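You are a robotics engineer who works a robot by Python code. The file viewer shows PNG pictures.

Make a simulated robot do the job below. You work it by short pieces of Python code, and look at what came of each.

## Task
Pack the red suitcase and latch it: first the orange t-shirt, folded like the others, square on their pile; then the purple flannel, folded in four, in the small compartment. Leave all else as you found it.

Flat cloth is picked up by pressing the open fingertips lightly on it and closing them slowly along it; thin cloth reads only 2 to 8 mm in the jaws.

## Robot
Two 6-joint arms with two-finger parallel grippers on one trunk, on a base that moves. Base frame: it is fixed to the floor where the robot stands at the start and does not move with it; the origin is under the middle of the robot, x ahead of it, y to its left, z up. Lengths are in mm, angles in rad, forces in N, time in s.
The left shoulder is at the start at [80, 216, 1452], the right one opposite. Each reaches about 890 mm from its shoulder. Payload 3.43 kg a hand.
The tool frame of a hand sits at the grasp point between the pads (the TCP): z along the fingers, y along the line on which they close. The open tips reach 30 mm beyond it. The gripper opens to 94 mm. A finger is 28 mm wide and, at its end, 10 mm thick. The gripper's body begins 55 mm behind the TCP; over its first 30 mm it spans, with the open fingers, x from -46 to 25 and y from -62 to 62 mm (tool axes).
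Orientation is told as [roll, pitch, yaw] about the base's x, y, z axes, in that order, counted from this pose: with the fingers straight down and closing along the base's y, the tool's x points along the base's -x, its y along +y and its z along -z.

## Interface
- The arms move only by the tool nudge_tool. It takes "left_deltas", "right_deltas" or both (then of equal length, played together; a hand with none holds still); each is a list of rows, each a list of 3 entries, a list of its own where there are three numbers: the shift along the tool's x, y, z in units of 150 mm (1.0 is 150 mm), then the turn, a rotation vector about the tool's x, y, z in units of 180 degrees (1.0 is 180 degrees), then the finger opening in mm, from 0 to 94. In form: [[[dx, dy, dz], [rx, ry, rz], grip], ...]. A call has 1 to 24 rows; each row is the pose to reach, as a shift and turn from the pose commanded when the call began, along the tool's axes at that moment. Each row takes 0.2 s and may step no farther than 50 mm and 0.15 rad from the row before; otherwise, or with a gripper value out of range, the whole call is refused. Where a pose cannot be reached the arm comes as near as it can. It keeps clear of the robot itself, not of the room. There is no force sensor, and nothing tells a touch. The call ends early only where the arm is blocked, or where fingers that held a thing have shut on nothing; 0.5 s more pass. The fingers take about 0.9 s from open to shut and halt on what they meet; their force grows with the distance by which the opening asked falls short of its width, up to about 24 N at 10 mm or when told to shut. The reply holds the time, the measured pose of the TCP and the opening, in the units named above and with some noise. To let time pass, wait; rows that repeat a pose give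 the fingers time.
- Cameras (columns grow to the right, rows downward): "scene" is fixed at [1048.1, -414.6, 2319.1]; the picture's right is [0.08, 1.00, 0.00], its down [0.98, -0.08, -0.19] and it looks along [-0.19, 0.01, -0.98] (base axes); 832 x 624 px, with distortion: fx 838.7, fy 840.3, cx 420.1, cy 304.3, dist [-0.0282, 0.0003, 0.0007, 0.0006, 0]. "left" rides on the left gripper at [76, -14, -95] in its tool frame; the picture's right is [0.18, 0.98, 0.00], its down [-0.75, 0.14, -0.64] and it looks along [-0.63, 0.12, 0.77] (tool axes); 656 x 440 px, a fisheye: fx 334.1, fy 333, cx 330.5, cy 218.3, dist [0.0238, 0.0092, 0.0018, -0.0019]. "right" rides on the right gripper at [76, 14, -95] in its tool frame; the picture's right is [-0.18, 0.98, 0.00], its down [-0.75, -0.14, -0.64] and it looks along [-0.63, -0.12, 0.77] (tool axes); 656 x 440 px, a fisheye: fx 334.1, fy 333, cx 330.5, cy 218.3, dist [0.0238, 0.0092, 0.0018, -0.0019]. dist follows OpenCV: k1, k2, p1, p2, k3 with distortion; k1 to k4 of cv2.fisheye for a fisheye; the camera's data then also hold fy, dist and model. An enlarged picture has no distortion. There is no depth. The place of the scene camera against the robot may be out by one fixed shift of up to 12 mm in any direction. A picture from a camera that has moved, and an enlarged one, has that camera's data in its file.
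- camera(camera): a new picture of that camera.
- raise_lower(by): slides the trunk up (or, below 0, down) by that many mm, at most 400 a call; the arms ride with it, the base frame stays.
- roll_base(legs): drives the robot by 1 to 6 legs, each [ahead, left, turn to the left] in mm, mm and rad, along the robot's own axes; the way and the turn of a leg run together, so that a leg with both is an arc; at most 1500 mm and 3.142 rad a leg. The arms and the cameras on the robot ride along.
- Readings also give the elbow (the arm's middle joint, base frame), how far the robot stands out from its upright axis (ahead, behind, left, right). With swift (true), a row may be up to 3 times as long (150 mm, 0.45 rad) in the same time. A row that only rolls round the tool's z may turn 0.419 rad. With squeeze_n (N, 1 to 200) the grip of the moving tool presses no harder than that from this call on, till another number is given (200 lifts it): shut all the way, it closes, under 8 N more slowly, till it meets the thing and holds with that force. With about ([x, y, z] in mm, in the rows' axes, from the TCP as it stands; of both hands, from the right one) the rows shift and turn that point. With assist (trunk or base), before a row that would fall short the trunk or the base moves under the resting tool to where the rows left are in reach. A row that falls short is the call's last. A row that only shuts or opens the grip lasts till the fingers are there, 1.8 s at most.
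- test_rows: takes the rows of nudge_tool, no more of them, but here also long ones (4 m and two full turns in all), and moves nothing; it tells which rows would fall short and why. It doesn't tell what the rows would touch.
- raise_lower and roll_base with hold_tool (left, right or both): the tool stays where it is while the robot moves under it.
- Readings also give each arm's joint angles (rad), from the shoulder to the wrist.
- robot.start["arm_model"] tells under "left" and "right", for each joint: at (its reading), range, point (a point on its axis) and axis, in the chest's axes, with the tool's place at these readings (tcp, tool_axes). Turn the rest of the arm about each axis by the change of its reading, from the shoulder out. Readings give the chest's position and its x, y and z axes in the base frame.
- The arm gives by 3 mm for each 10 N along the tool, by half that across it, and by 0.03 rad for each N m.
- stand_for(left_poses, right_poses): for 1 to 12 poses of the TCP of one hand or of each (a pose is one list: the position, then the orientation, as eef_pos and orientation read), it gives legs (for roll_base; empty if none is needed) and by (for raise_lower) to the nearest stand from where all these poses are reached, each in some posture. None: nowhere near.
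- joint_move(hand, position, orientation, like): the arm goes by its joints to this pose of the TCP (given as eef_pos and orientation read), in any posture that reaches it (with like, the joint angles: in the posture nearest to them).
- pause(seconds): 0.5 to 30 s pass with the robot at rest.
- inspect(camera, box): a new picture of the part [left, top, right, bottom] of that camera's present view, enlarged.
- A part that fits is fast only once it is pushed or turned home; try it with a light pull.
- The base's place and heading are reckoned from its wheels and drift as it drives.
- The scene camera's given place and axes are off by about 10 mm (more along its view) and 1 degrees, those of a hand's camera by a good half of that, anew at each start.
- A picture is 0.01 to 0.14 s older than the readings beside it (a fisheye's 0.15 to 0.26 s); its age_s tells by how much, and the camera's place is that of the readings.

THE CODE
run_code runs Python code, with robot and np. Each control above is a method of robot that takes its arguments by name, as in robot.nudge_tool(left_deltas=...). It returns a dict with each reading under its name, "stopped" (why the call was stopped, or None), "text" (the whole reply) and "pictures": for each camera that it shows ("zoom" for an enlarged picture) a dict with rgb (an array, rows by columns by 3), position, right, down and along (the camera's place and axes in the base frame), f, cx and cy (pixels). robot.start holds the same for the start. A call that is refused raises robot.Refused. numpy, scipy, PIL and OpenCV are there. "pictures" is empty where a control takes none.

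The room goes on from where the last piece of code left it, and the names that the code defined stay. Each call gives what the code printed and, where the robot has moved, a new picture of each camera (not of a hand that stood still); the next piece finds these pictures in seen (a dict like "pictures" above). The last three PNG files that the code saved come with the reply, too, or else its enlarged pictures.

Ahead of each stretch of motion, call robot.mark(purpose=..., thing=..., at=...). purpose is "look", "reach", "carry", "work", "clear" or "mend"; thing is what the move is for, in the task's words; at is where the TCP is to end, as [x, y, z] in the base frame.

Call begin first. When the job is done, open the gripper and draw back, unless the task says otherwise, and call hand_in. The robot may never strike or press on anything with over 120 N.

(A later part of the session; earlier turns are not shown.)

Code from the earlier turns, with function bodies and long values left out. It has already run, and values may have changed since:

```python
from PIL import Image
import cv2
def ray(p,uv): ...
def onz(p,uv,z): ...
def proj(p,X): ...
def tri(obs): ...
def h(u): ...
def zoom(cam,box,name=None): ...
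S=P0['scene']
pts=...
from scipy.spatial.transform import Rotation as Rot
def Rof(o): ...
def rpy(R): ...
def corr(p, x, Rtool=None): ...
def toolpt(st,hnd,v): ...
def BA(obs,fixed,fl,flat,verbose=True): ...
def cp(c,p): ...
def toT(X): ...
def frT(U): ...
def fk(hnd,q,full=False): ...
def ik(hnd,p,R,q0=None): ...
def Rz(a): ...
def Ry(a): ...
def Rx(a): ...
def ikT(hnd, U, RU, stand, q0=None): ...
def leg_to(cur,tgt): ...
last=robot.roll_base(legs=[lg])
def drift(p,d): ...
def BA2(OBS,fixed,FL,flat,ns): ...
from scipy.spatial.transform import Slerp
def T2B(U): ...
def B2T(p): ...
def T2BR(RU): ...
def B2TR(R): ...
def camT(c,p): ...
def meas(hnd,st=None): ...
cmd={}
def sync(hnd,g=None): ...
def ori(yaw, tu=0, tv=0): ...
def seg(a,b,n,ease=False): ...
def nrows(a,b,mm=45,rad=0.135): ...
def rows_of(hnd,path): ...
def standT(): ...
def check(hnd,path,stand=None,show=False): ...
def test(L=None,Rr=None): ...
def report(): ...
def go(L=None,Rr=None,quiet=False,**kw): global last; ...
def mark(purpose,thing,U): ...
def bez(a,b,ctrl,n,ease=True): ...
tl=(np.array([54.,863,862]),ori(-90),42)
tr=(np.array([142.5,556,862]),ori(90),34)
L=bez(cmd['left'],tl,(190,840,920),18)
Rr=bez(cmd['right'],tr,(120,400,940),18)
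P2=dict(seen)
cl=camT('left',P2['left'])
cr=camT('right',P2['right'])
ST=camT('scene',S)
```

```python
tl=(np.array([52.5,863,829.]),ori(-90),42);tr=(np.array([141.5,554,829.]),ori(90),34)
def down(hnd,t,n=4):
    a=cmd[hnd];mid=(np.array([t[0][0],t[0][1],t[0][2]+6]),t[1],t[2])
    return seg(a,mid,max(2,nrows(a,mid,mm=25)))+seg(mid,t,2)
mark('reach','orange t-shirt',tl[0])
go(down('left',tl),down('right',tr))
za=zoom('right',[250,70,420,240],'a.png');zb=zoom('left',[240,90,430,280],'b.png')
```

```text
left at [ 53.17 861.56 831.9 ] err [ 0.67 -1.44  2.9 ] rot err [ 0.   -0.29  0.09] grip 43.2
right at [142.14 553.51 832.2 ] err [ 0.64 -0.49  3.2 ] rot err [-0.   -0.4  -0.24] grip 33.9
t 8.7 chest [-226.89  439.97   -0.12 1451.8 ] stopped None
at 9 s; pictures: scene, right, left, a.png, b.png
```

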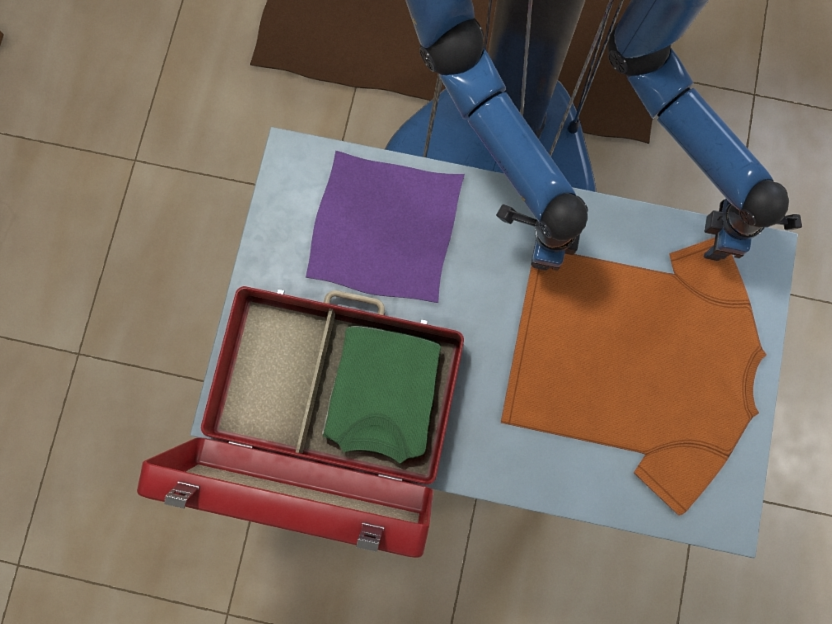

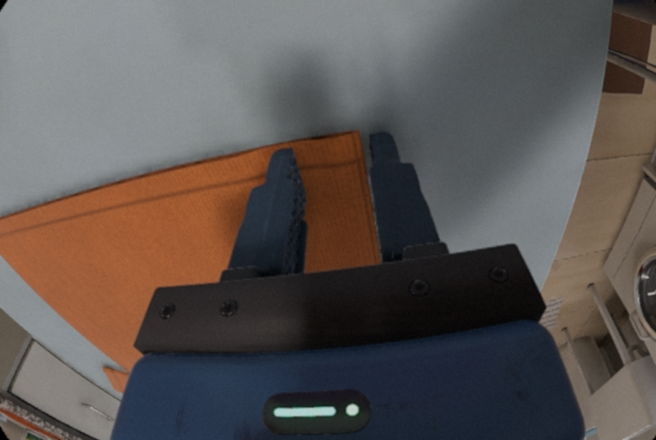

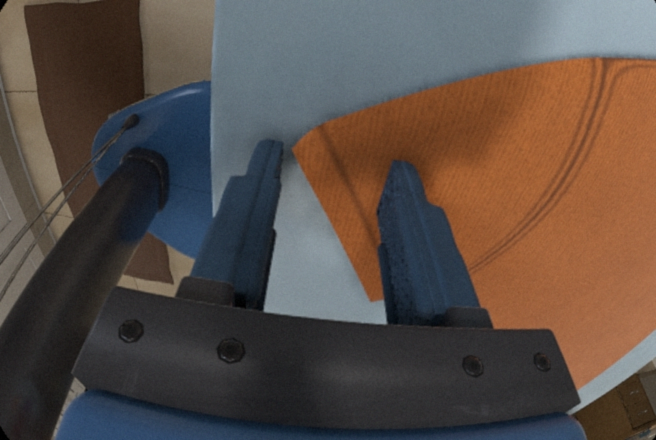

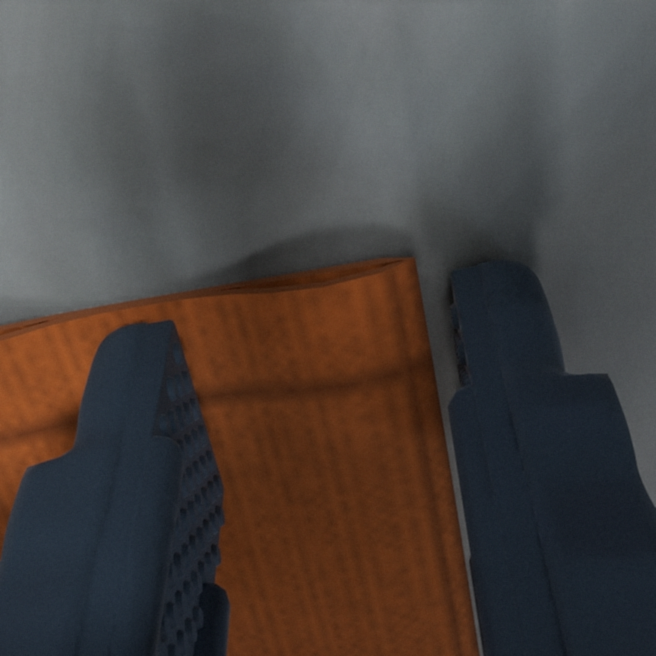

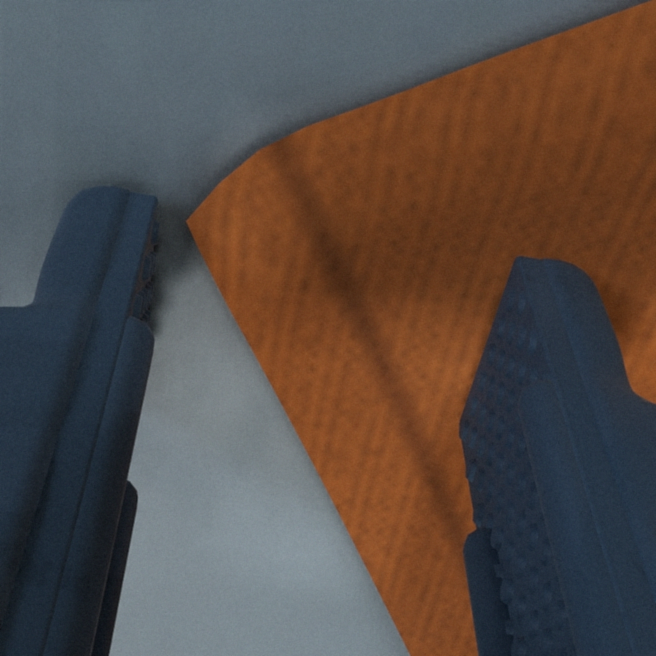

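```python
def pinch(hnd,inward,n=7,end=5,dz=0,lag=1):
    p,R,g=cmd[hnd];inward=np.array(inward,float);gs=list(np.linspace(g,13,n)[1:])+[0]*(2+lag)
    eff=[g]*lag+[max(x,end) for x in gs]
    return [(p+inward*(g-eff[i])/2+[0,0,dz*min(1,(i+1)/2)],R,gs[i]) for i in range(len(gs))]
mark('reach','orange t-shirt',cmd['left'][0]+[18,0,0])
go(pinch('left',(1,0,0),dz=0.7),pinch('right',(1,0,0),dz=0.7))
za=zoom('right',[250,70,420,240],'a.png');zb=zoom('left',[240,90,430,280],'b.png')
```

```text
left at [ 70.38 862.04 832.2 ] err [-0.62 -0.96  2.5 ] rot err [0.17 0.   0.09] grip 4.8
right at [155.58 553.66 832.5 ] err [-0.42 -0.34  2.8 ] rot err [ 0.11  0.11 -0.18] grip 3.9
t 11.2 chest [-226.82  440.42   -0.12 1451.5 ] stopped None
at 11 s; pictures: scene, right, left, a.png, b.png
```

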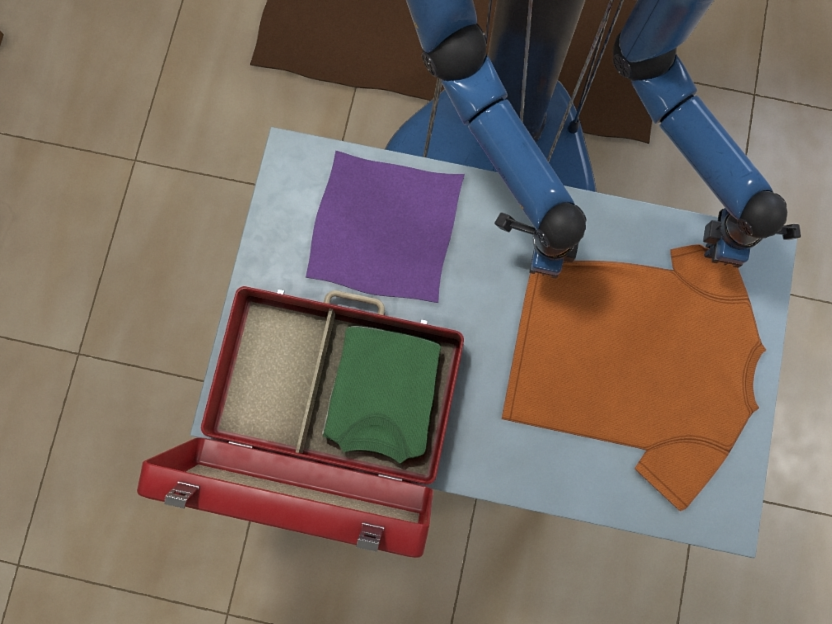

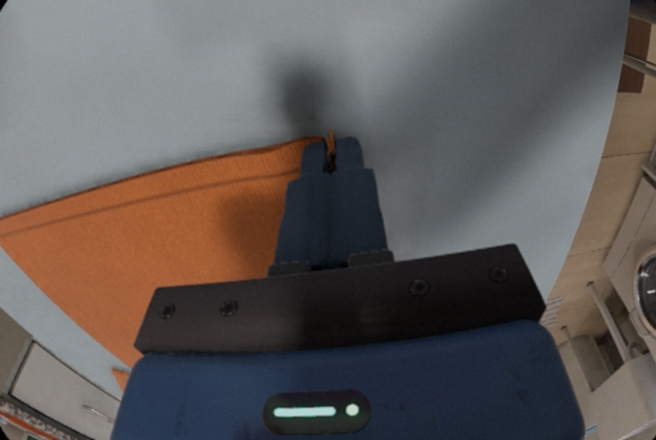

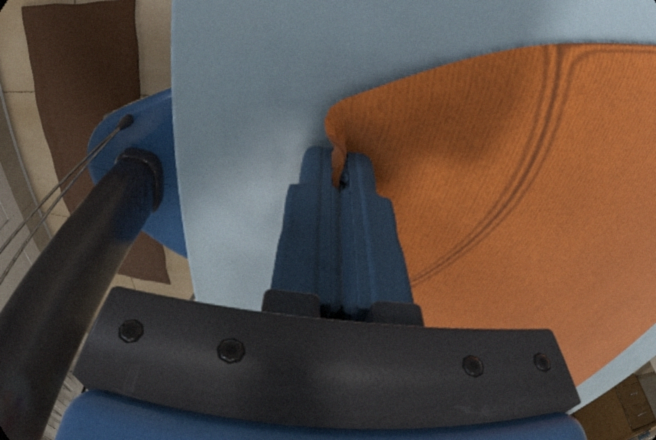

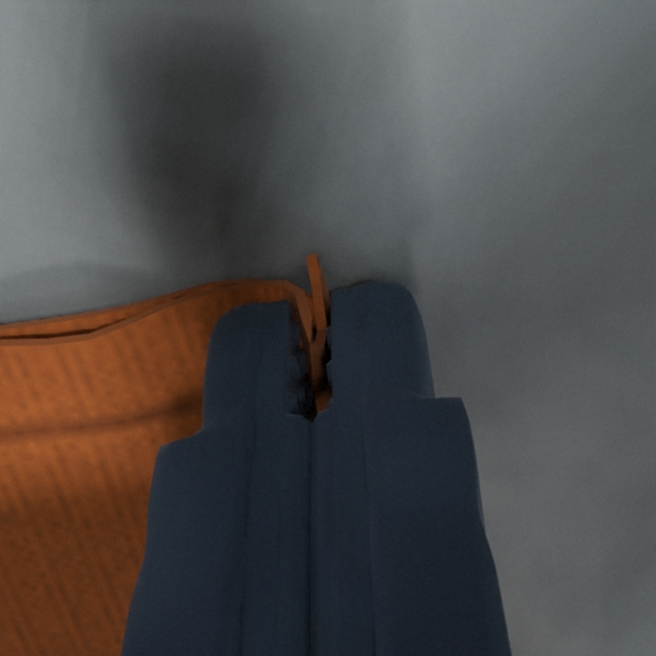

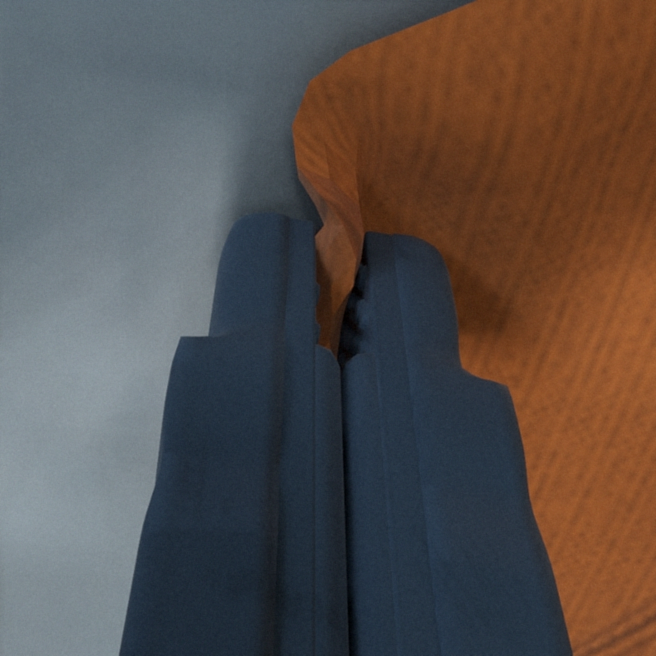

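```python
from PIL import ImageDraw
def ortho(u0,u1,v0,v1,z=803,name='o.png',sc=None,grid=50,cam='scene',pic=None):
    sc=sc or 1000/max(u1-u0,v1-v0)
    if pic is None:
        c=proj(camT('scene',S),[[a,b,z] for a in(u0,u1) for b in(v0,v1)])
        box=[max(0,c[:,0].min()-3),max(0,c[:,1].min()-3),min(832,c[:,0].max()+3),min(624,c[:,1].max()+3)]
        pic=zoom('scene',box)
    pc=camT(cam,pic)
    Hh,Ww=int((u1-u0)*sc),int((v1-v0)*sc)
    vv,uu=np.meshgrid(v1-(np.arange(Ww)+.5)/sc,u1-(np.arange(Hh)+.5)/sc)
    X=np.stack([uu.ravel(),vv.ravel(),np.full(uu.size,z)],1)
    if pc.get('dist') is None:
        d=X-pc['position'];zz=d@pc['along'];m=np.stack([pc['f']*(d@pc['right'])/zz+pc['cx'],pc['f']*(d@pc['down'])/zz+pc['cy']],1)
    else: m=proj(pc,X)
    m=m.reshape(Hh,Ww,2).astype(np.float32)
    img=cv2.remap(pic['rgb'],m[...,0],m[...,1],cv2.INTER_CUBIC)
    im=Image.fromarray(img);dr=ImageDraw.Draw(im,'RGBA')
    if grid:
        for a in range(int(np.ceil(u0/grid))*grid,int(u1)+1,grid):
            y=(u1-a)*sc;dr.line([(0,y),(Ww,y)],fill=(255,255,255,55));dr.text((2,y+1),f'u{a}',fill=(0,0,0,255))
        for b in range(int(np.ceil(v0/grid))*grid,int(v1)+1,grid):
            x=(v1-b)*sc;dr.line([(x,0),(x,Hh)],fill=(255,255,255,55));dr.text((x+2,2),f'v{b}',fill=(0,0,0,255))
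    if name: im.save(name)
    return dict(img=img,u1=u1,v1=v1,sc=sc)
def cmask(img,col):
    hsv=cv2.cvtColor(img,cv2.COLOR_RGB2HSV);H,Sa,V=hsv[...,0],hsv[...,1],hsv[...,2]
    m={'orange':(H>=6)&(H<=17)&(Sa>140)&(V>45),'purple':(H>=125)&(H<=155)&(Sa>70)&(V>35),'green':(H>=50)&(H<=80)&(Sa>70)&(V>25)}[col]
    return cv2.morphologyEx(m.astype(np.uint8),cv2.MORPH_OPEN,np.ones((3,3),np.uint8))>0
def spans(o,col,vs=(),us=()):
    m=cmask(o['img'],col)
    for v in vs:
        r=np.where(m[:,int((o['v1']-v)*o['sc'])])[0]
        if len(r): a,b=o['u1']-(r.max()+1)/o['sc'],o['u1']-r.min()/o['sc'];print(f'v={v}: u {a:.0f}..{b:.0f} mid {(a+b)/2:.0f} w {b-a:.0f}')
    for u in us:
        r=np.where(m[int((o['u1']-u)*o['sc'])])[0]
        if len(r): a,b=o['v1']-(r.max()+1)/o['sc'],o['v1']-r.min()/o['sc'];print(f'u={u}: v {a:.0f}..{b:.0f} mid {(a+b)/2:.0f} w {b-a:.0f}')
o=ortho(0,600,480,1030)
spans(o,'orange',vs=(545,600,650,700,770,870,980),us=(200,300,400))
```

```text
v=545: u 179..452 mid 316 w 273
v=600: u 143..452 mid 298 w 309
v=650: u 134..452 mid 293 w 318
v=700: u 127..452 mid 290 w 325
v=770: u 122..452 mid 287 w 329
v=870: u 89..542 mid 316 w 454
v=980: u 228..344 mid 286 w 116
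u=200: v 539..964 mid 751 w 425
u=300: v 538..969 mid 754 w 431
u=400: v 537..954 mid 746 w 417
at 11 s; pictures: o.png
```

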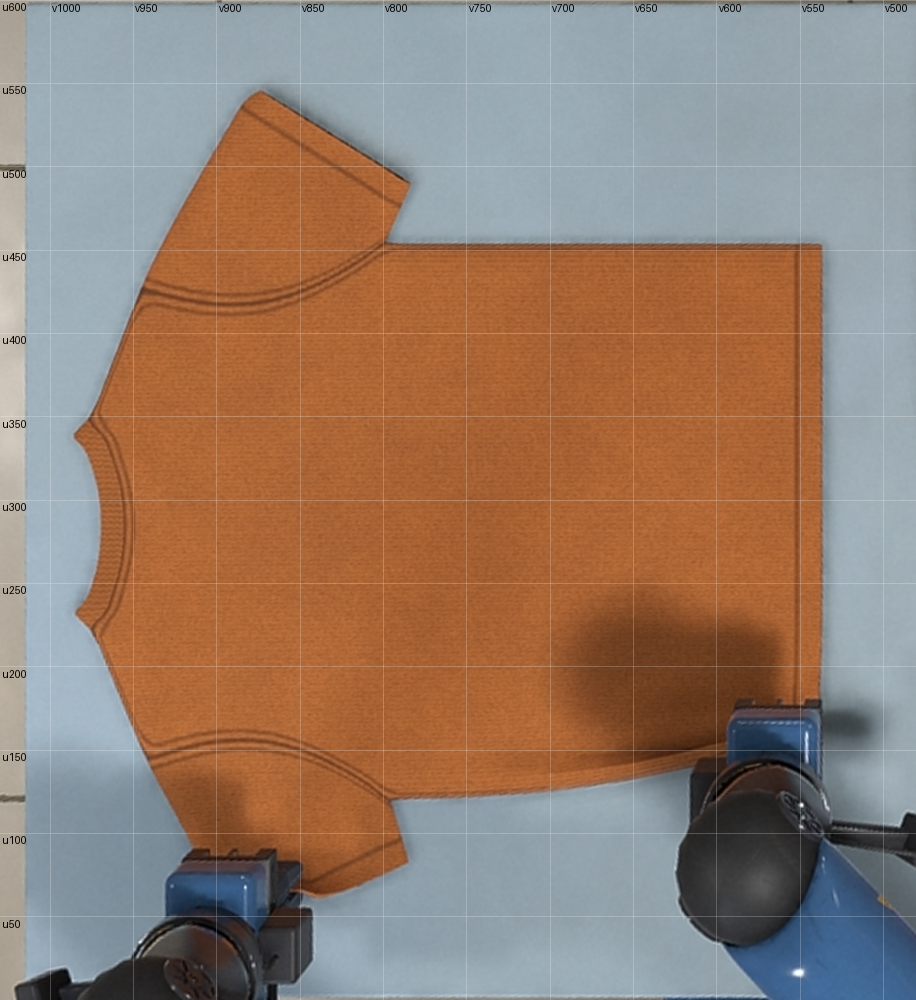

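```python
def arc(hnd,endU,hgt,n,Rend=None):
    # the fingertip runs on a half ellipse to endU (tip position)
    p,R,g=cmd[hnd];t0=p+R[:,2]*30;t0[2]=max(t0[2],802);t1=np.array(endU,float);Rend=R if Rend is None else Rend
    sl=Slerp([0,1],Rot.from_matrix([R,Rend]));out=[]
    for i in range(1,n+1):
        t=i/n;a=np.pi*t;k=(1-np.cos(a))/2;k=0.75*k+0.25*t
        tip=t0*(1-k)+t1*k+[0,0,hgt*np.sin(a)];Ri=sl(t).as_matrix()
        out.append((tip-Ri[:,2]*30,Ri,g))
    return out
L=arc('left',(319,863,812),100,13);Rr=arc('right',(234,554,812),42,13)
check('left',L);check('right',Rr);test(L,Rr)
mark('work','orange t-shirt',L[-1][0])
go(L,Rr)
o=ortho(0,600,480,1030)
```

```text
left ik err 0.0 margin 0.17 lowest elbow 1087 rows 13
right ik err 0.0 margin 0.48 lowest elbow 1125 rows 13
every row is in reach
left at [319.52 862.11 842.2 ] err [ 0.52 -0.89  0.2 ] rot err [0.11 0.11 0.09] grip 4.8
right at [234.24 553.32 842.  ] err [ 0.24 -0.68  0.  ] rot err [ 0.    0.23 -0.24] grip 3.3
t 14.3 chest [-225.54  441.02   -0.12 1451.5 ] stopped None
at 14 s; pictures: scene, right, left, o.png
```

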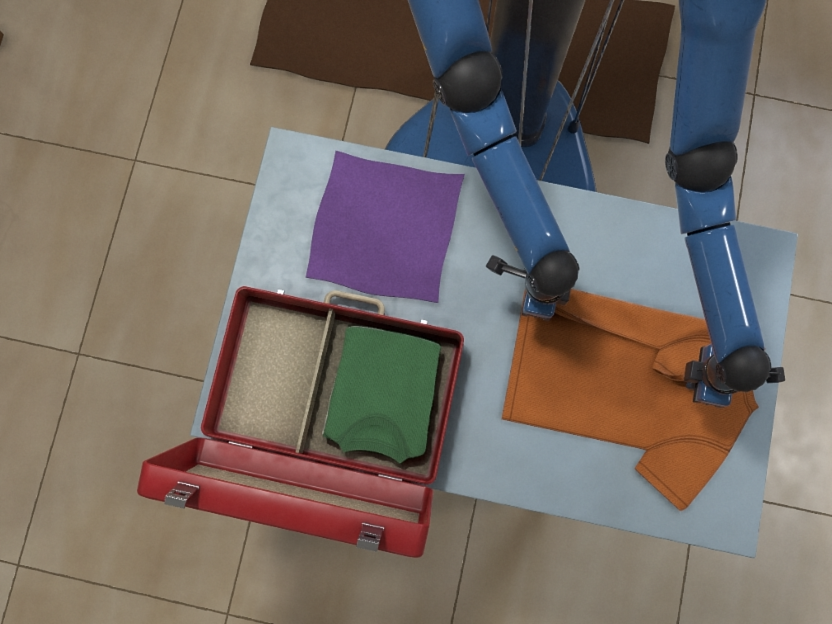

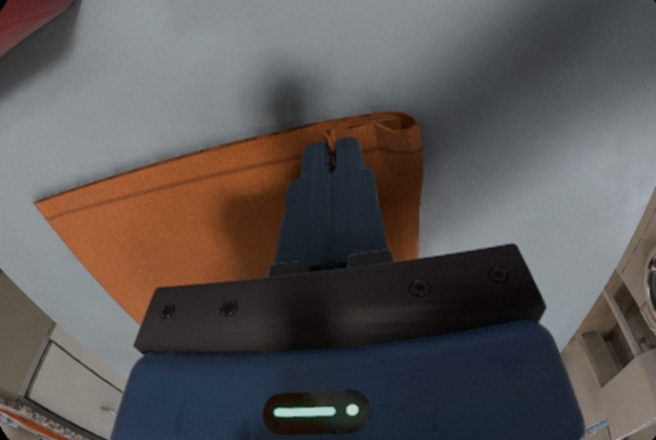

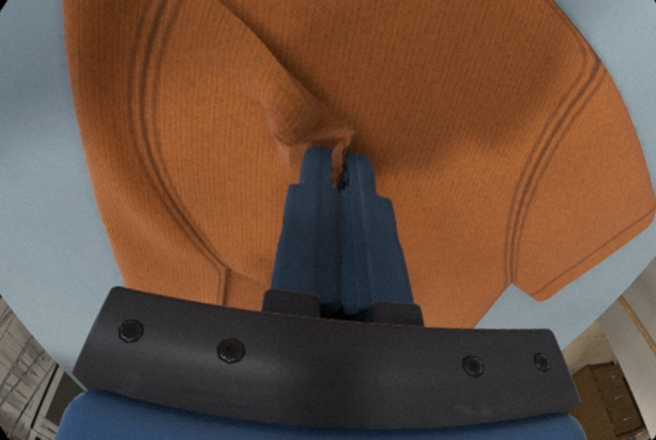

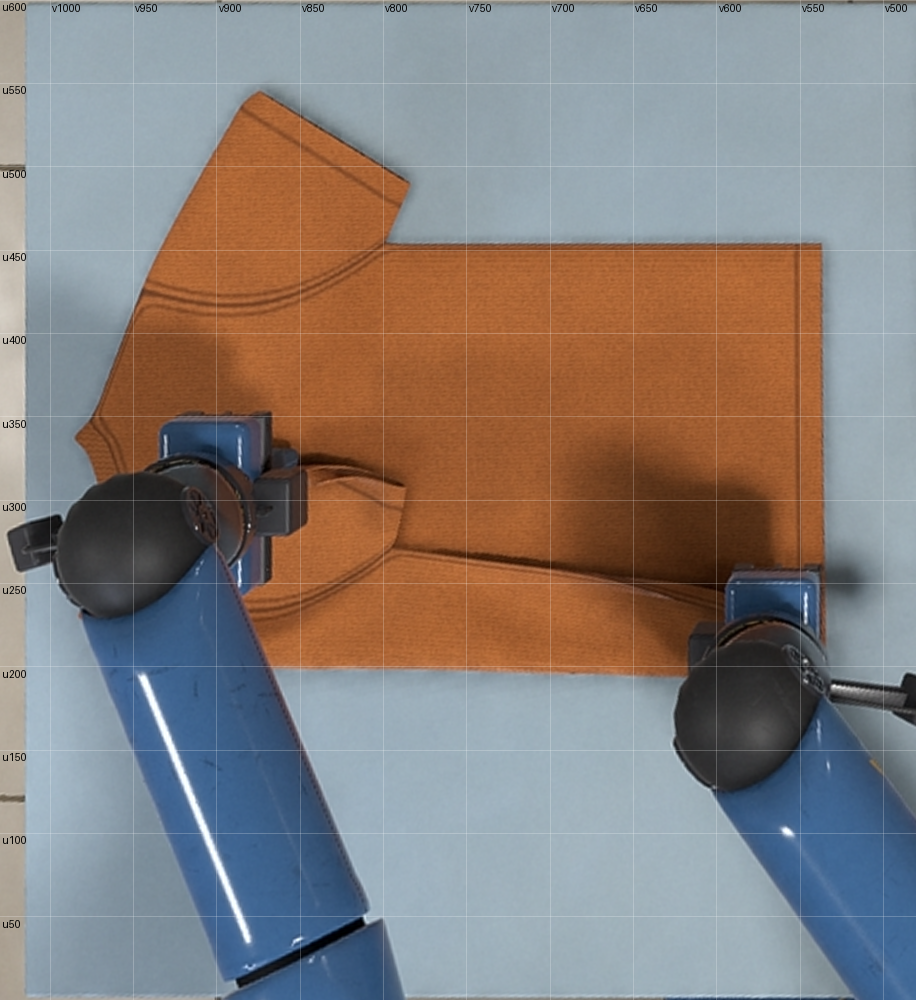

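```python
spans(o,'orange',vs=(630,700,770,850))
cr=camT('right',seen['right']);cl=camT('left',seen['left'])
print(onz(cr,(422,135),807),onz(cr,(35,203),802),onz(cl,(63,10),806),onz(cl,(84,160),806))
za=zoom('right',[290,70,450,200],'a.png')
```

```text
v=630: u 196..452 mid 324 w 257
v=700: u 197..452 mid 325 w 255
v=770: u 200..453 mid 326 w 253
v=850: u 200..530 mid 365 w 330
[[190.14 545.37 807.  ]] [[450.44 536.7  802.  ]] [[196.24 923.22 806.  ]] [[194.43 849.6  806.  ]]
at 14 s; pictures: a.png
```

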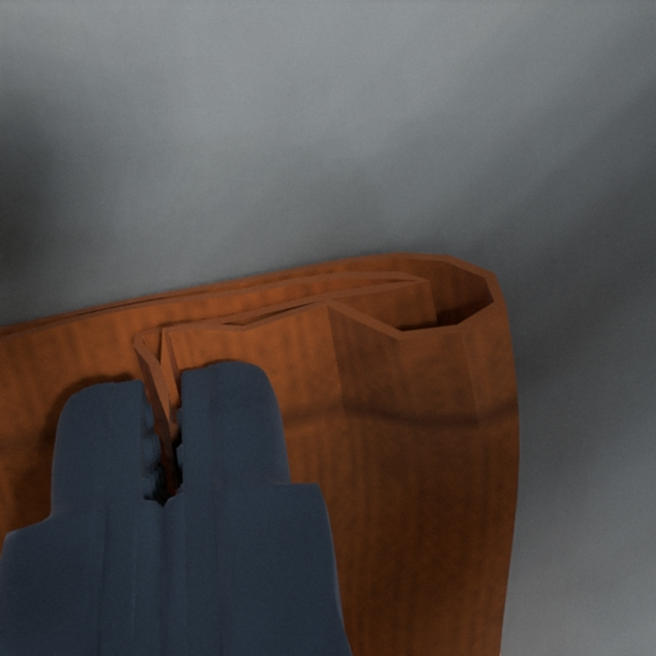

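```python
def release(hnd,outward,g1=44,pre=(0,0,0),lift=55,n=3,after=(0,0,0),R1=None):
    p,R,g=cmd[hnd];outward=np.array(outward,float);p1=p+np.array(pre,float)
    rows=[(p+(p1-p)*0.5,R,0),(p1,R,0),(p1,R,g1*0.4),(p1+outward*g1*0.12,R,g1*0.75),(p1+outward*g1*0.3,R,g1),(p1+outward*g1*0.42+[0,0,3],R,g1),(p1+outward*g1*0.45+[0,0,12],R,g1)]
    rows+=seg(rows[-1],(p1+outward*g1*0.45+[0,0,lift]+np.array(after,float),R if R1 is None else R1,g1),n)
    return rows
L=release('left',(1,0,0),pre=(1,0,-3),lift=70,after=(10,0,0));Rr=release('right',(1,0,0),g1=40,pre=(10,0,-2),lift=70)
check('left',L);check('right',Rr);test(L,Rr)
mark('clear','orange t-shirt',L[-1][0])
go(L,Rr)
o=ortho(0,600,480,1030);spans(o,'orange',vs=(630,700,770,850))
```

```text
left ik err 0.0 margin 0.43 lowest elbow 1138 rows 10
right ik err 0.0 margin 0.39 lowest elbow 1172 rows 10
every row is in reach
left at [350.07 861.76 908.3 ] err [ 0.27 -1.24 -0.7 ] rot err [0.11 0.11 0.09] grip 43.8
right at [262.48 552.99 909.  ] err [ 0.48 -1.01 -1.  ] rot err [ 0.    0.29 -0.12] grip 40.2
t 21.6 chest [-225.13  441.04   -0.12 1451.5 ] stopped None
v=630: u 207..452 mid 330 w 245
v=700: u 196..452 mid 324 w 256
v=770: u 198..452 mid 325 w 254
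v=850: u 199..530 mid 364 w 331
at 22 s; pictures: scene, right, left, o.png
```

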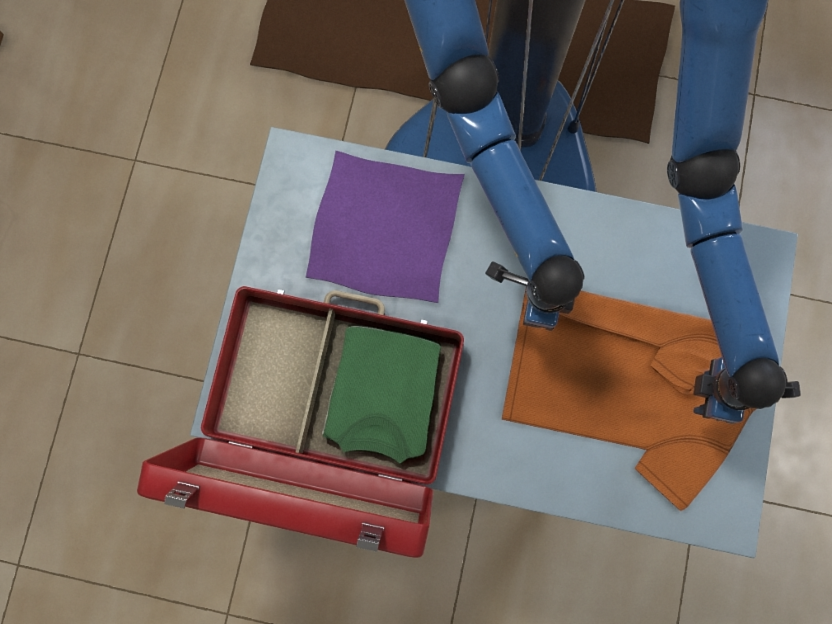

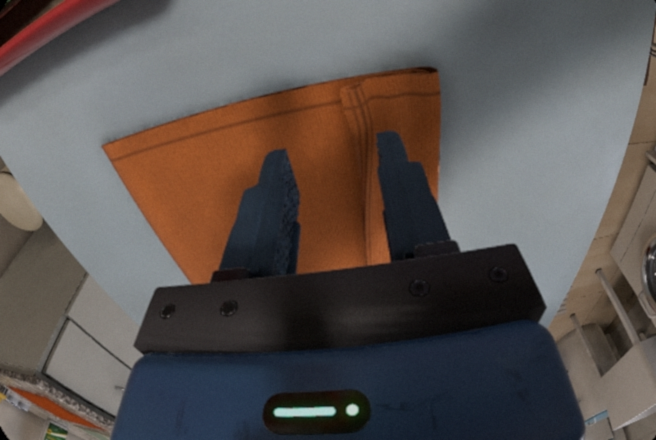

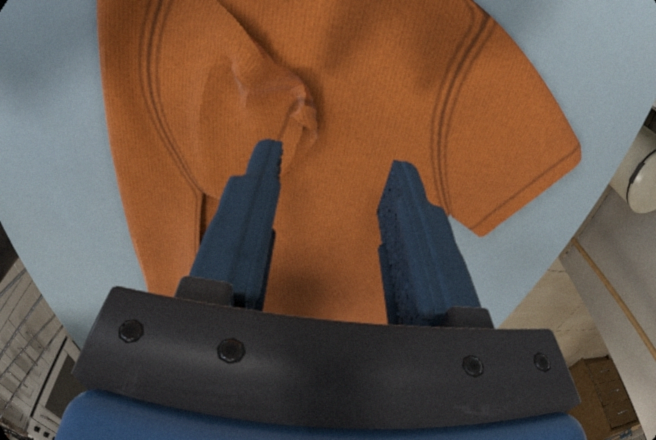

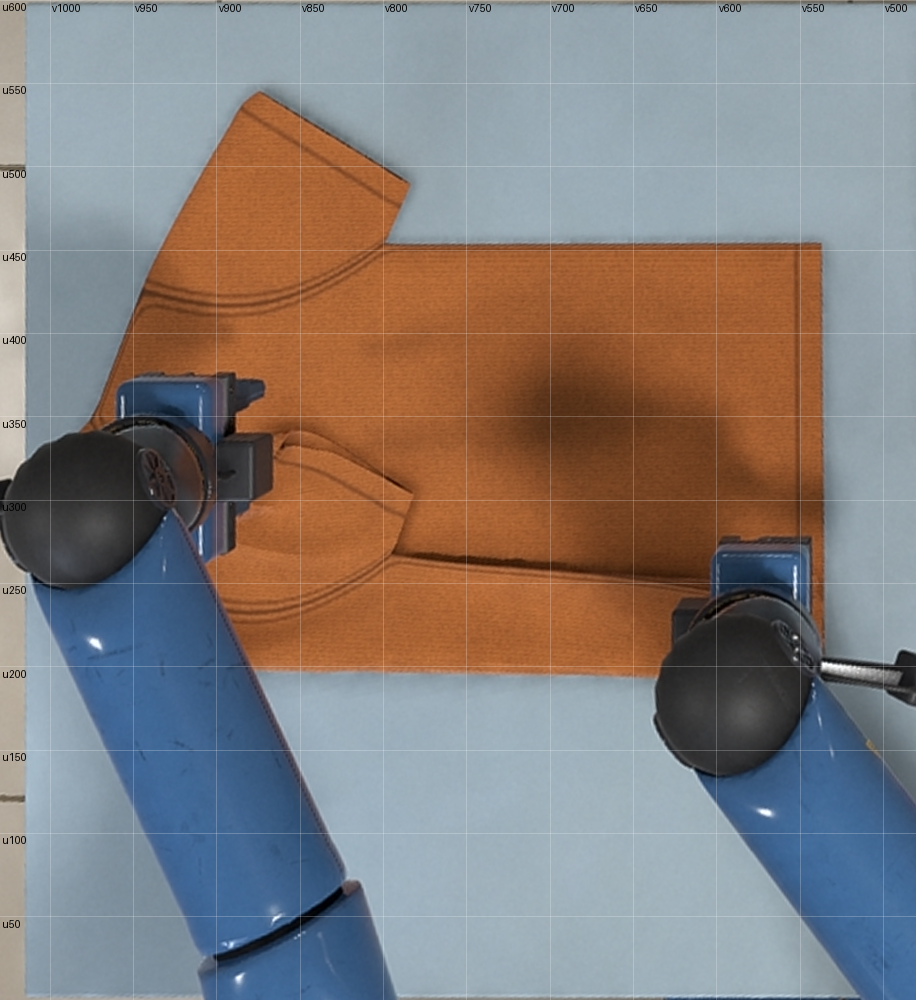

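```python
cr=camT('right',seen['right']);cl=camT('left',seen['left'])
print(onz(cr,[(439,75),(440,130),(341,88),(362,86),(103,146)],805))
za=zoom('right',[300,40,470,180],'a.png');zb=zoom('left',[150,0,380,220],'b.png')
```

```text
[[190.2  539.35 805.  ]
 [190.98 580.07 805.  ]
 [254.63 538.82 805.  ]
 [241.13 539.85 805.  ]
 [447.28 535.25 805.  ]]
at 22 s; pictures: a.png, b.png
```

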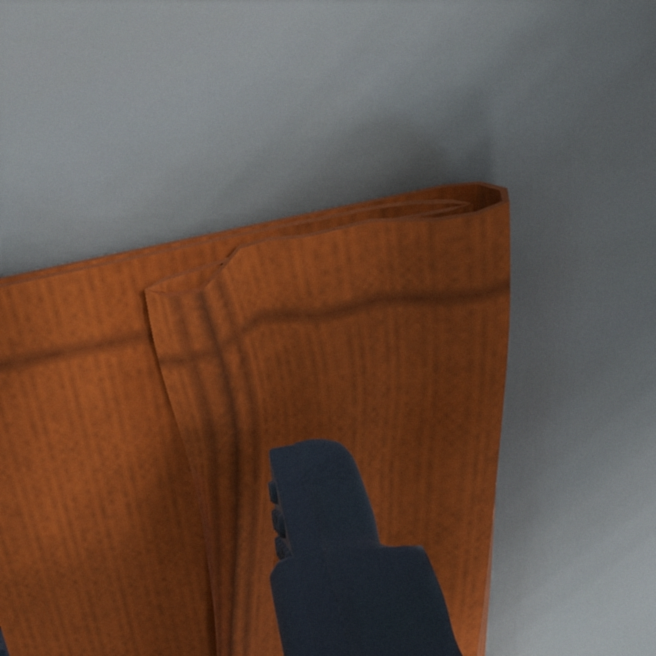

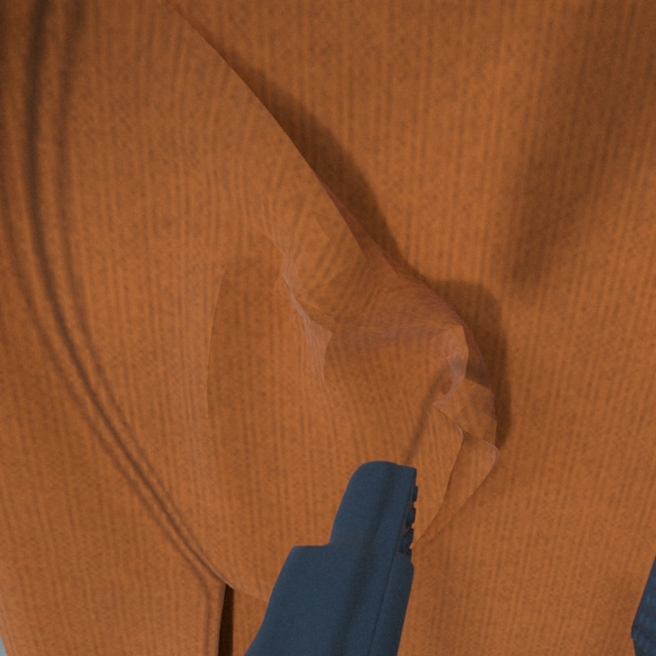

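```python
st0=standT();print(st0)
for d in (50,65,80,95):
  for cz in (1330,1300,1270,1240):
    st=(st0[0]+d*np.cos(st0[2]),st0[1]+d*np.sin(st0[2]),st0[2],cz);out=[]
    for hnd,U,o_ in [('left',(528,861,829),ori(-90)),('left',(528,861,865),ori(-90)),('left',(380,861,930),ori(-90,15)),('left',(270,861,835),ori(-90,30)),('right',(439,554,829),ori(90)),('right',(439,554,865),ori(90)),('right',(350,554,835),ori(90,30))]:
        q,e,mg=ikT(hnd,U,o_,st,np.array(last[hnd+'_joint angles']));out.append(f'{e:4.1f}/{mg:.2f}/{q[3]:.2f}')
    print(d,cz,out)
```

```text
(np.float64(-225.1286213884192), np.float64(441.03883726637747), np.float64(-0.11579822708557651), np.float64(1451.5))
50 1330 ['14.7/0.18/0.22', ' 4.1/0.18/0.22', ' 0.0/0.15/1.73', ' 0.0/0.57/1.91', '26.6/0.18/0.22', '16.0/0.18/0.22', ' 0.0/0.71/1.25']
50 1300 [' 5.7/0.18/0.22', ' 0.0/0.43/0.46', ' 0.0/0.07/1.78', ' 0.0/0.48/1.99', '17.7/0.18/0.22', ' 8.3/0.18/0.22', ' 0.0/0.63/1.34']
50 1270 [' 0.0/0.37/0.41', ' 0.0/0.40/0.63', ' 2.2/0.00/1.82', ' 0.0/0.39/2.06', ' 9.8/0.18/0.22', ' 1.6/0.18/0.22', ' 0.0/0.54/1.42']
50 1240 [' 0.0/0.42/0.61', ' 0.0/0.30/0.74', '17.6/0.00/1.87', ' 0.0/0.29/2.13', ' 2.8/0.18/0.22', ' 0.0/0.43/0.48', ' 0.0/0.46/1.48']
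65 1330 [' 5.8/0.18/0.22', ' 0.0/0.47/0.50', ' 0.0/0.13/1.78', ' 0.0/0.55/1.94', '18.7/0.18/0.22', ' 8.1/0.18/0.22', ' 0.0/0.69/1.30']
65 1300 [' 0.0/0.41/0.45', ' 0.0/0.43/0.67', ' 0.0/0.05/1.83', ' 0.0/0.47/2.02', ' 9.7/0.18/0.22', ' 0.3/0.18/0.22', ' 0.0/0.60/1.39']
65 1270 [' 0.0/0.45/0.65', ' 0.0/0.33/0.79', ' 6.2/0.00/1.87', ' 0.0/0.37/2.09', ' 1.8/0.18/0.22', ' 0.0/0.45/0.54', ' 0.0/0.52/1.46']
65 1240 [' 0.0/0.35/0.77', ' 0.0/0.24/0.87', '21.5/0.00/1.93', ' 0.0/0.28/2.16', ' 0.0/0.47/0.51', ' 0.0/0.34/0.67', ' 0.0/0.44/1.53']
80 1330 [' 0.0/0.40/0.44', ' 0.0/0.47/0.69', ' 0.0/0.12/1.82', ' 0.0/0.54/1.96', '10.9/0.18/0.22', ' 0.3/0.18/0.22', ' 0.0/0.66/1.34']
80 1300 [' 0.0/0.49/0.66', ' 0.0/0.36/0.82', ' 0.0/0.03/1.87', ' 0.0/0.45/2.04', ' 1.9/0.18/0.22', ' 0.0/0.48/0.57', ' 0.0/0.58/1.43']
80 1270 [' 0.0/0.38/0.79', ' 0.0/0.27/0.91', ' 9.8/0.00/1.92', ' 0.0/0.36/2.11', ' 0.0/0.50/0.53', ' 0.0/0.37/0.70', ' 0.0/0.50/1.50']
80 1240 [' 0.0/0.29/0.89', ' 0.0/0.18/0.98', '25.1/0.00/1.98', ' 0.0/0.27/2.18', ' 0.0/0.39/0.68', ' 0.0/0.27/0.80', ' 0.0/0.42/1.57']
95 1330 [' 0.0/0.55/0.65', ' 0.0/0.41/0.82', ' 0.0/0.10/1.87', ' 0.0/0.53/1.98', ' 3.3/0.18/0.22', ' 0.0/0.53/0.56', ' 0.0/0.64/1.38']
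95 1300 [' 0.0/0.43/0.80', ' 0.0/0.31/0.93', ' 0.0/0.01/1.91', ' 0.0/0.44/2.06', ' 0.0/0.49/0.52', ' 0.0/0.41/0.72', ' 0.0/0.56/1.47']
95 1270 [' 0.0/0.33/0.91', ' 0.0/0.22/1.01', '13.1/0.00/1.97', ' 0.0/0.35/2.14', ' 0.0/0.43/0.69', ' 0.0/0.31/0.82', ' 0.0/0.48/1.54']
95 1240 [' 0.0/0.24/0.99', ' 0.0/0.14/1.07', '28.4/0.00/2.02', ' 0.0/0.25/2.21', ' 0.0/0.33/0.81', ' 0.0/0.22/0.90', ' 0.0/0.40/1.61']
at 22 s; pictures: none, as the robot has not moved
```

```python
d=88;st=(st0[0]+d*np.cos(st0[2]),st0[1]+d*np.sin(st0[2]),st0[2],1291)
for hnd in('left','right'):
    p,R,g=cmd[hnd];q,e,mg=ikT(hnd,p+[d*np.cos(st0[2]),d*np.sin(st0[2]),0],R,st,np.array(last[hnd+'_joint angles']));print(hnd,e,mg,q)
```

```text
left 9.600030067288978 4.440892098500626e-16 [ 0.55  0.53  0.    1.51 -0.   -2.01 -2.  ]
right 1.4503832146111447e-13 0.017788481679154033 [-0.78  0.63  0.    1.36  0.   -1.99 -0.91]
at 22 s; pictures: none, as the robot has not moved
```

```python
d=100;st=(st0[0]+d*np.cos(st0[2]),st0[1]+d*np.sin(st0[2]),st0[2],1316)
ok=True
for hnd,U in(('left',(528,861,829)),('right',(439,554,829))):
    p,R,g=cmd[hnd];q,e,mg=ikT(hnd,p+[d*np.cos(st0[2]),d*np.sin(st0[2]),0],R,st,np.array(last[hnd+'_joint angles']));print(hnd,e,mg,q);ok&=e<0.5
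    q,e,mg=ikT(hnd,U,R,st,q);print(hnd,e,mg,q);ok&=e<0.5
if ok:
    mark('reach','orange t-shirt',(528,861,862))
    last=robot.roll_base(legs=[[d,0,0]]);print(last['text'])
    if not last['stopped']:
        last=robot.raise_lower(by=-135,hold_tool='both');print(last['text'])
        sync('left');sync('right');report()
```

```text
left 1.3456546675245148e-13 0.02316461294133232 [ 0.55  0.52  0.    1.46 -0.   -1.98 -2.  ]
left 6.773446520152929e-12 0.4678749632628003 [ 0.51  0.77  0.    0.77 -0.   -1.54 -1.96]
right 3.6674304228417456e-13 0.08308894460207905 [-0.78  0.61  0.    1.32  0.   -1.92 -0.91]
right 3.34974933668005e-13 0.42221928820584637 [-0.71  0.93  0.    0.46  0.   -1.39 -0.97]
clock: 23.0
left_eef_pos: [1065.0, 25.9, 907.3]
left_orientation: [-0.005, 0.002, -1.867]
left_gripper_width: 43.8
left_joint angles: [0.545, 0.482, 0.0, 1.101, -0.003, -1.585, -1.998]
left_elbow: [748.0, -15.0, 1148.0]
right_eef_pos: [890.3, -243.4, 907.8]
right_orientation: [0.009, 0.0, 1.269]
right_gripper_width: 40.2
right_joint angles: [-0.773, 0.597, 0.0, 0.908, 0.003, -1.508, -0.911]
right_elbow: [595.0, -353.0, 1173.0]
trunk travel left (down, up): [-783.0, 57.0]
robot x, y, heading: [388.7, -204.0, -0.417]
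stands out: [580.0, 400.0, 590.0, 340.0]
chest position: [393.0, -207.8, 1451.5]
chest axes: [[0.9155, -0.4023, -0.0031], [0.4023, 0.9155, -0.0001], [0.0029, -0.0011, 1.0]]
clock: 25.7
left_eef_pos: [1063.1, 26.7, 909.3]
left_orientation: [-0.004, 0.002, -1.869]
left_gripper_width: 43.8
left_joint angles: [0.545, 0.52, 0.0, 1.461, -0.003, -1.983, -2.0]
left_elbow: [760.0, -14.0, 1022.0]
right_eef_pos: [888.9, -242.4, 909.5]
right_orientation: [0.005, 0.0, 1.269]
right_gripper_width: 40.2
right_joint angles: [-0.773, 0.609, 0.0, 1.309, 0.003, -1.922, -0.909]
right_elbow: [598.0, -352.0, 1041.0]
trunk travel left (down, up): [-648.0, 192.0]
robot x, y, heading: [389.0, -204.1, -0.417]
stands out: [580.0, 400.0, 590.0, 340.0]
chest position: [389.6, -206.3, 1317.4]
chest axes: [[0.9155, -0.4024, -0.0002], [0.4024, 0.9155, -0.0001], [0.0002, 0.0001, 1.0]]
left at [452.23 849.59 909.3 ] err [0. 0. 0.] rot err [0. 0. 0.] grip 43.8
right at [364.62 541.23 909.5 ] err [0. 0. 0.] rot err [0. 0. 0.] grip 40.2
t 25.7 chest [-123.3   429.29   -0.12 1317.4 ] stopped None
at 26 s; pictures: scene, right, left
```

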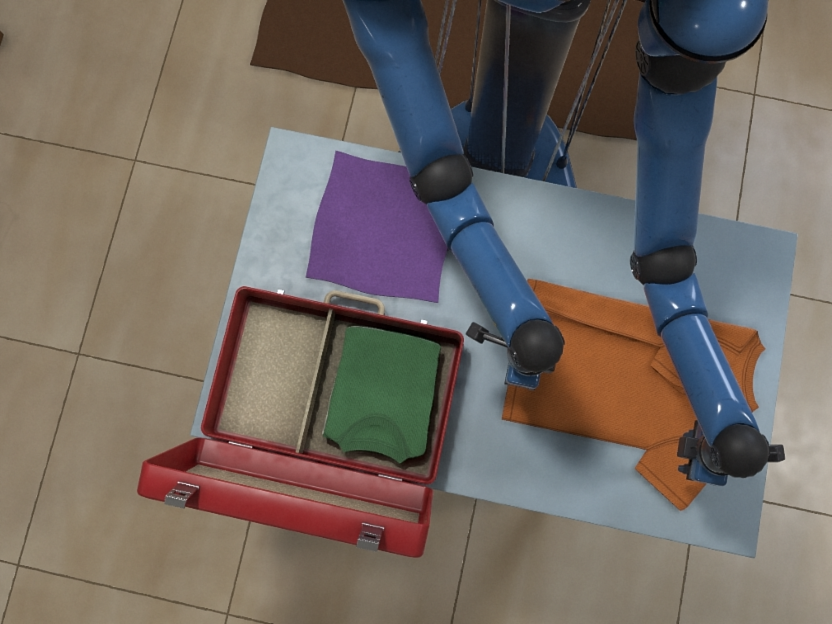

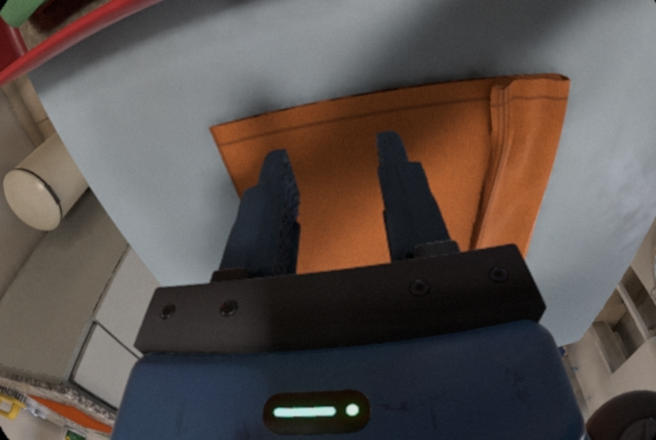

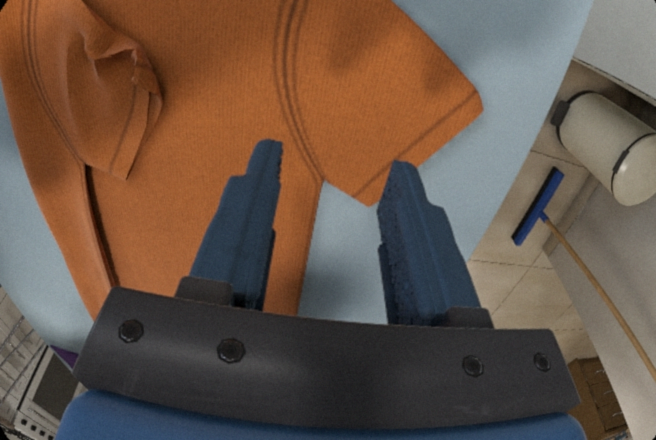

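```python
P3=dict(seen)
cr=camT('right',P3['right']);cl=camT('left',P3['left'])
print('hemF',onz(cr,(209.5,127),802),'slv',onz(cl,[(483,110),(370,206),(323,179)],802.5))
zb2=zoom('left',[20,0,200,190],'b.png')
o=ortho(100,600,480,1030)
```

```text
hemF [[453.43 535.56 802.  ]] slv [[545.98 871.84 802.5 ]
 [491.97 781.73 802.5 ]
 [454.13 798.66 802.5 ]]
at 26 s; pictures: b.png, o.png
```

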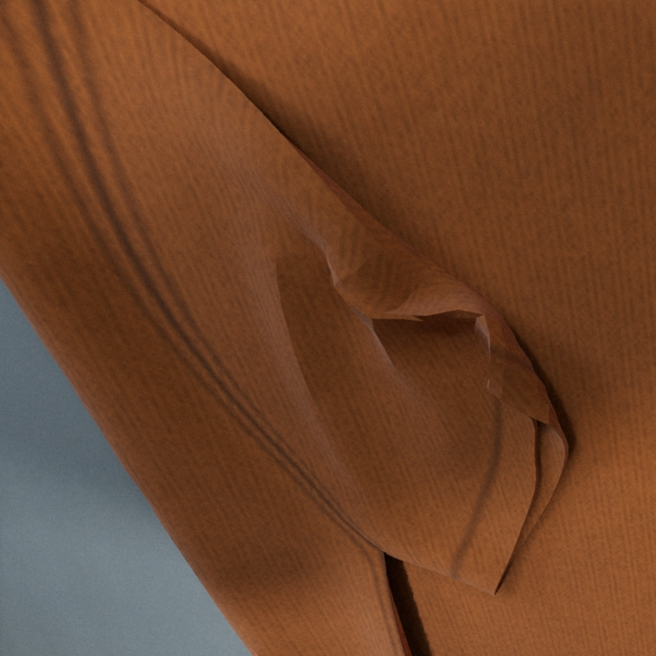

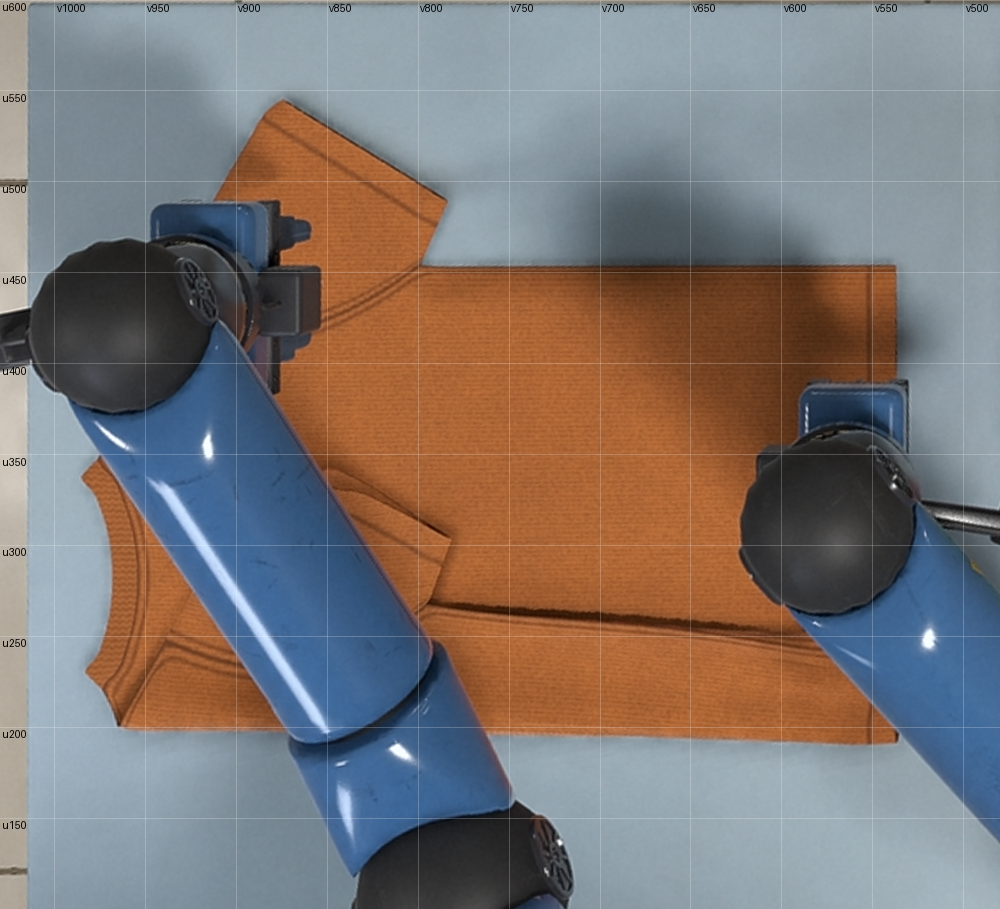

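```python
a_=camT('left',zb);b_=camT('left',zb2)
for k,(p,q) in dict(peak=((463,325),(485,315)),mid=((330,333),(372,320)),out=((497,450),(567,455)),cuffend=((437,403),(489,391)),pit=((222,580),(385,553)),r=((288,275),(335,285))).items():
    print(k,tri([(a_,p),(b_,q)]))
```

```text
peak (array([330.21, 878.9 , 813.14]), [0.20965655899590993, 0.20965655899593225])
mid (array([300.14, 872.46, 815.58]), [0.09119138118424366, 0.09119138118420216])
out (array([343.02, 842.41, 805.58]), [3.464318043947982, 3.4643180439479377])
cuffend (array([326.1 , 858.55, 812.92]), [0.7204436522313594, 0.7204436522314278])
pit (array([265.77, 786.81, 803.76]), [0.5667385842849314, 0.566738584284797])
r (array([288.9 , 879.75, 809.14]), [1.8209171175127776, 1.8209171175127155])
at 26 s; pictures: none, as the robot has not moved
```

```python
tl=(np.array([529.5,861,829.3]),ori(-90),40);tr=(np.array([440.,553,829.3]),ori(90),34)
def swoop(hnd,t,n=6):
    a=cmd[hnd];mid=(t[0]+[0,0,7],t[1],t[2]);return bez(a,mid,(t[0][0],t[0][1],max(a[0][2]-10,t[0][2]+30)),n,ease=False)+seg(mid,t,2)
L=swoop('left',tl);Rr=swoop('right',tr)
check('left',L);check('right',Rr);test(L,Rr)
mark('reach','orange t-shirt',tl[0])
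go(L,Rr)
za=zoom('right',[250,70,420,240],'a.png');zb=zoom('left',[240,90,430,280],'b.png')
```

```text
left ik err 0.0 margin 0.08 lowest elbow 1035 rows 8
right ik err 0.0 margin 0.15 lowest elbow 1057 rows 8
every row is in reach
left at [529.77 860.72 832.1 ] err [ 0.27 -0.28  2.8 ] rot err [ 0.17 -0.11 -0.03] grip 40.8
right at [439.76 552.36 832.5 ] err [-0.24 -0.64  3.2 ] rot err [ 0.    0.   -0.12] grip 34.2
t 27.7 chest [-124.46  428.62   -0.12 1317.6 ] stopped None
at 28 s; pictures: scene, right, left, a.png, b.png
```

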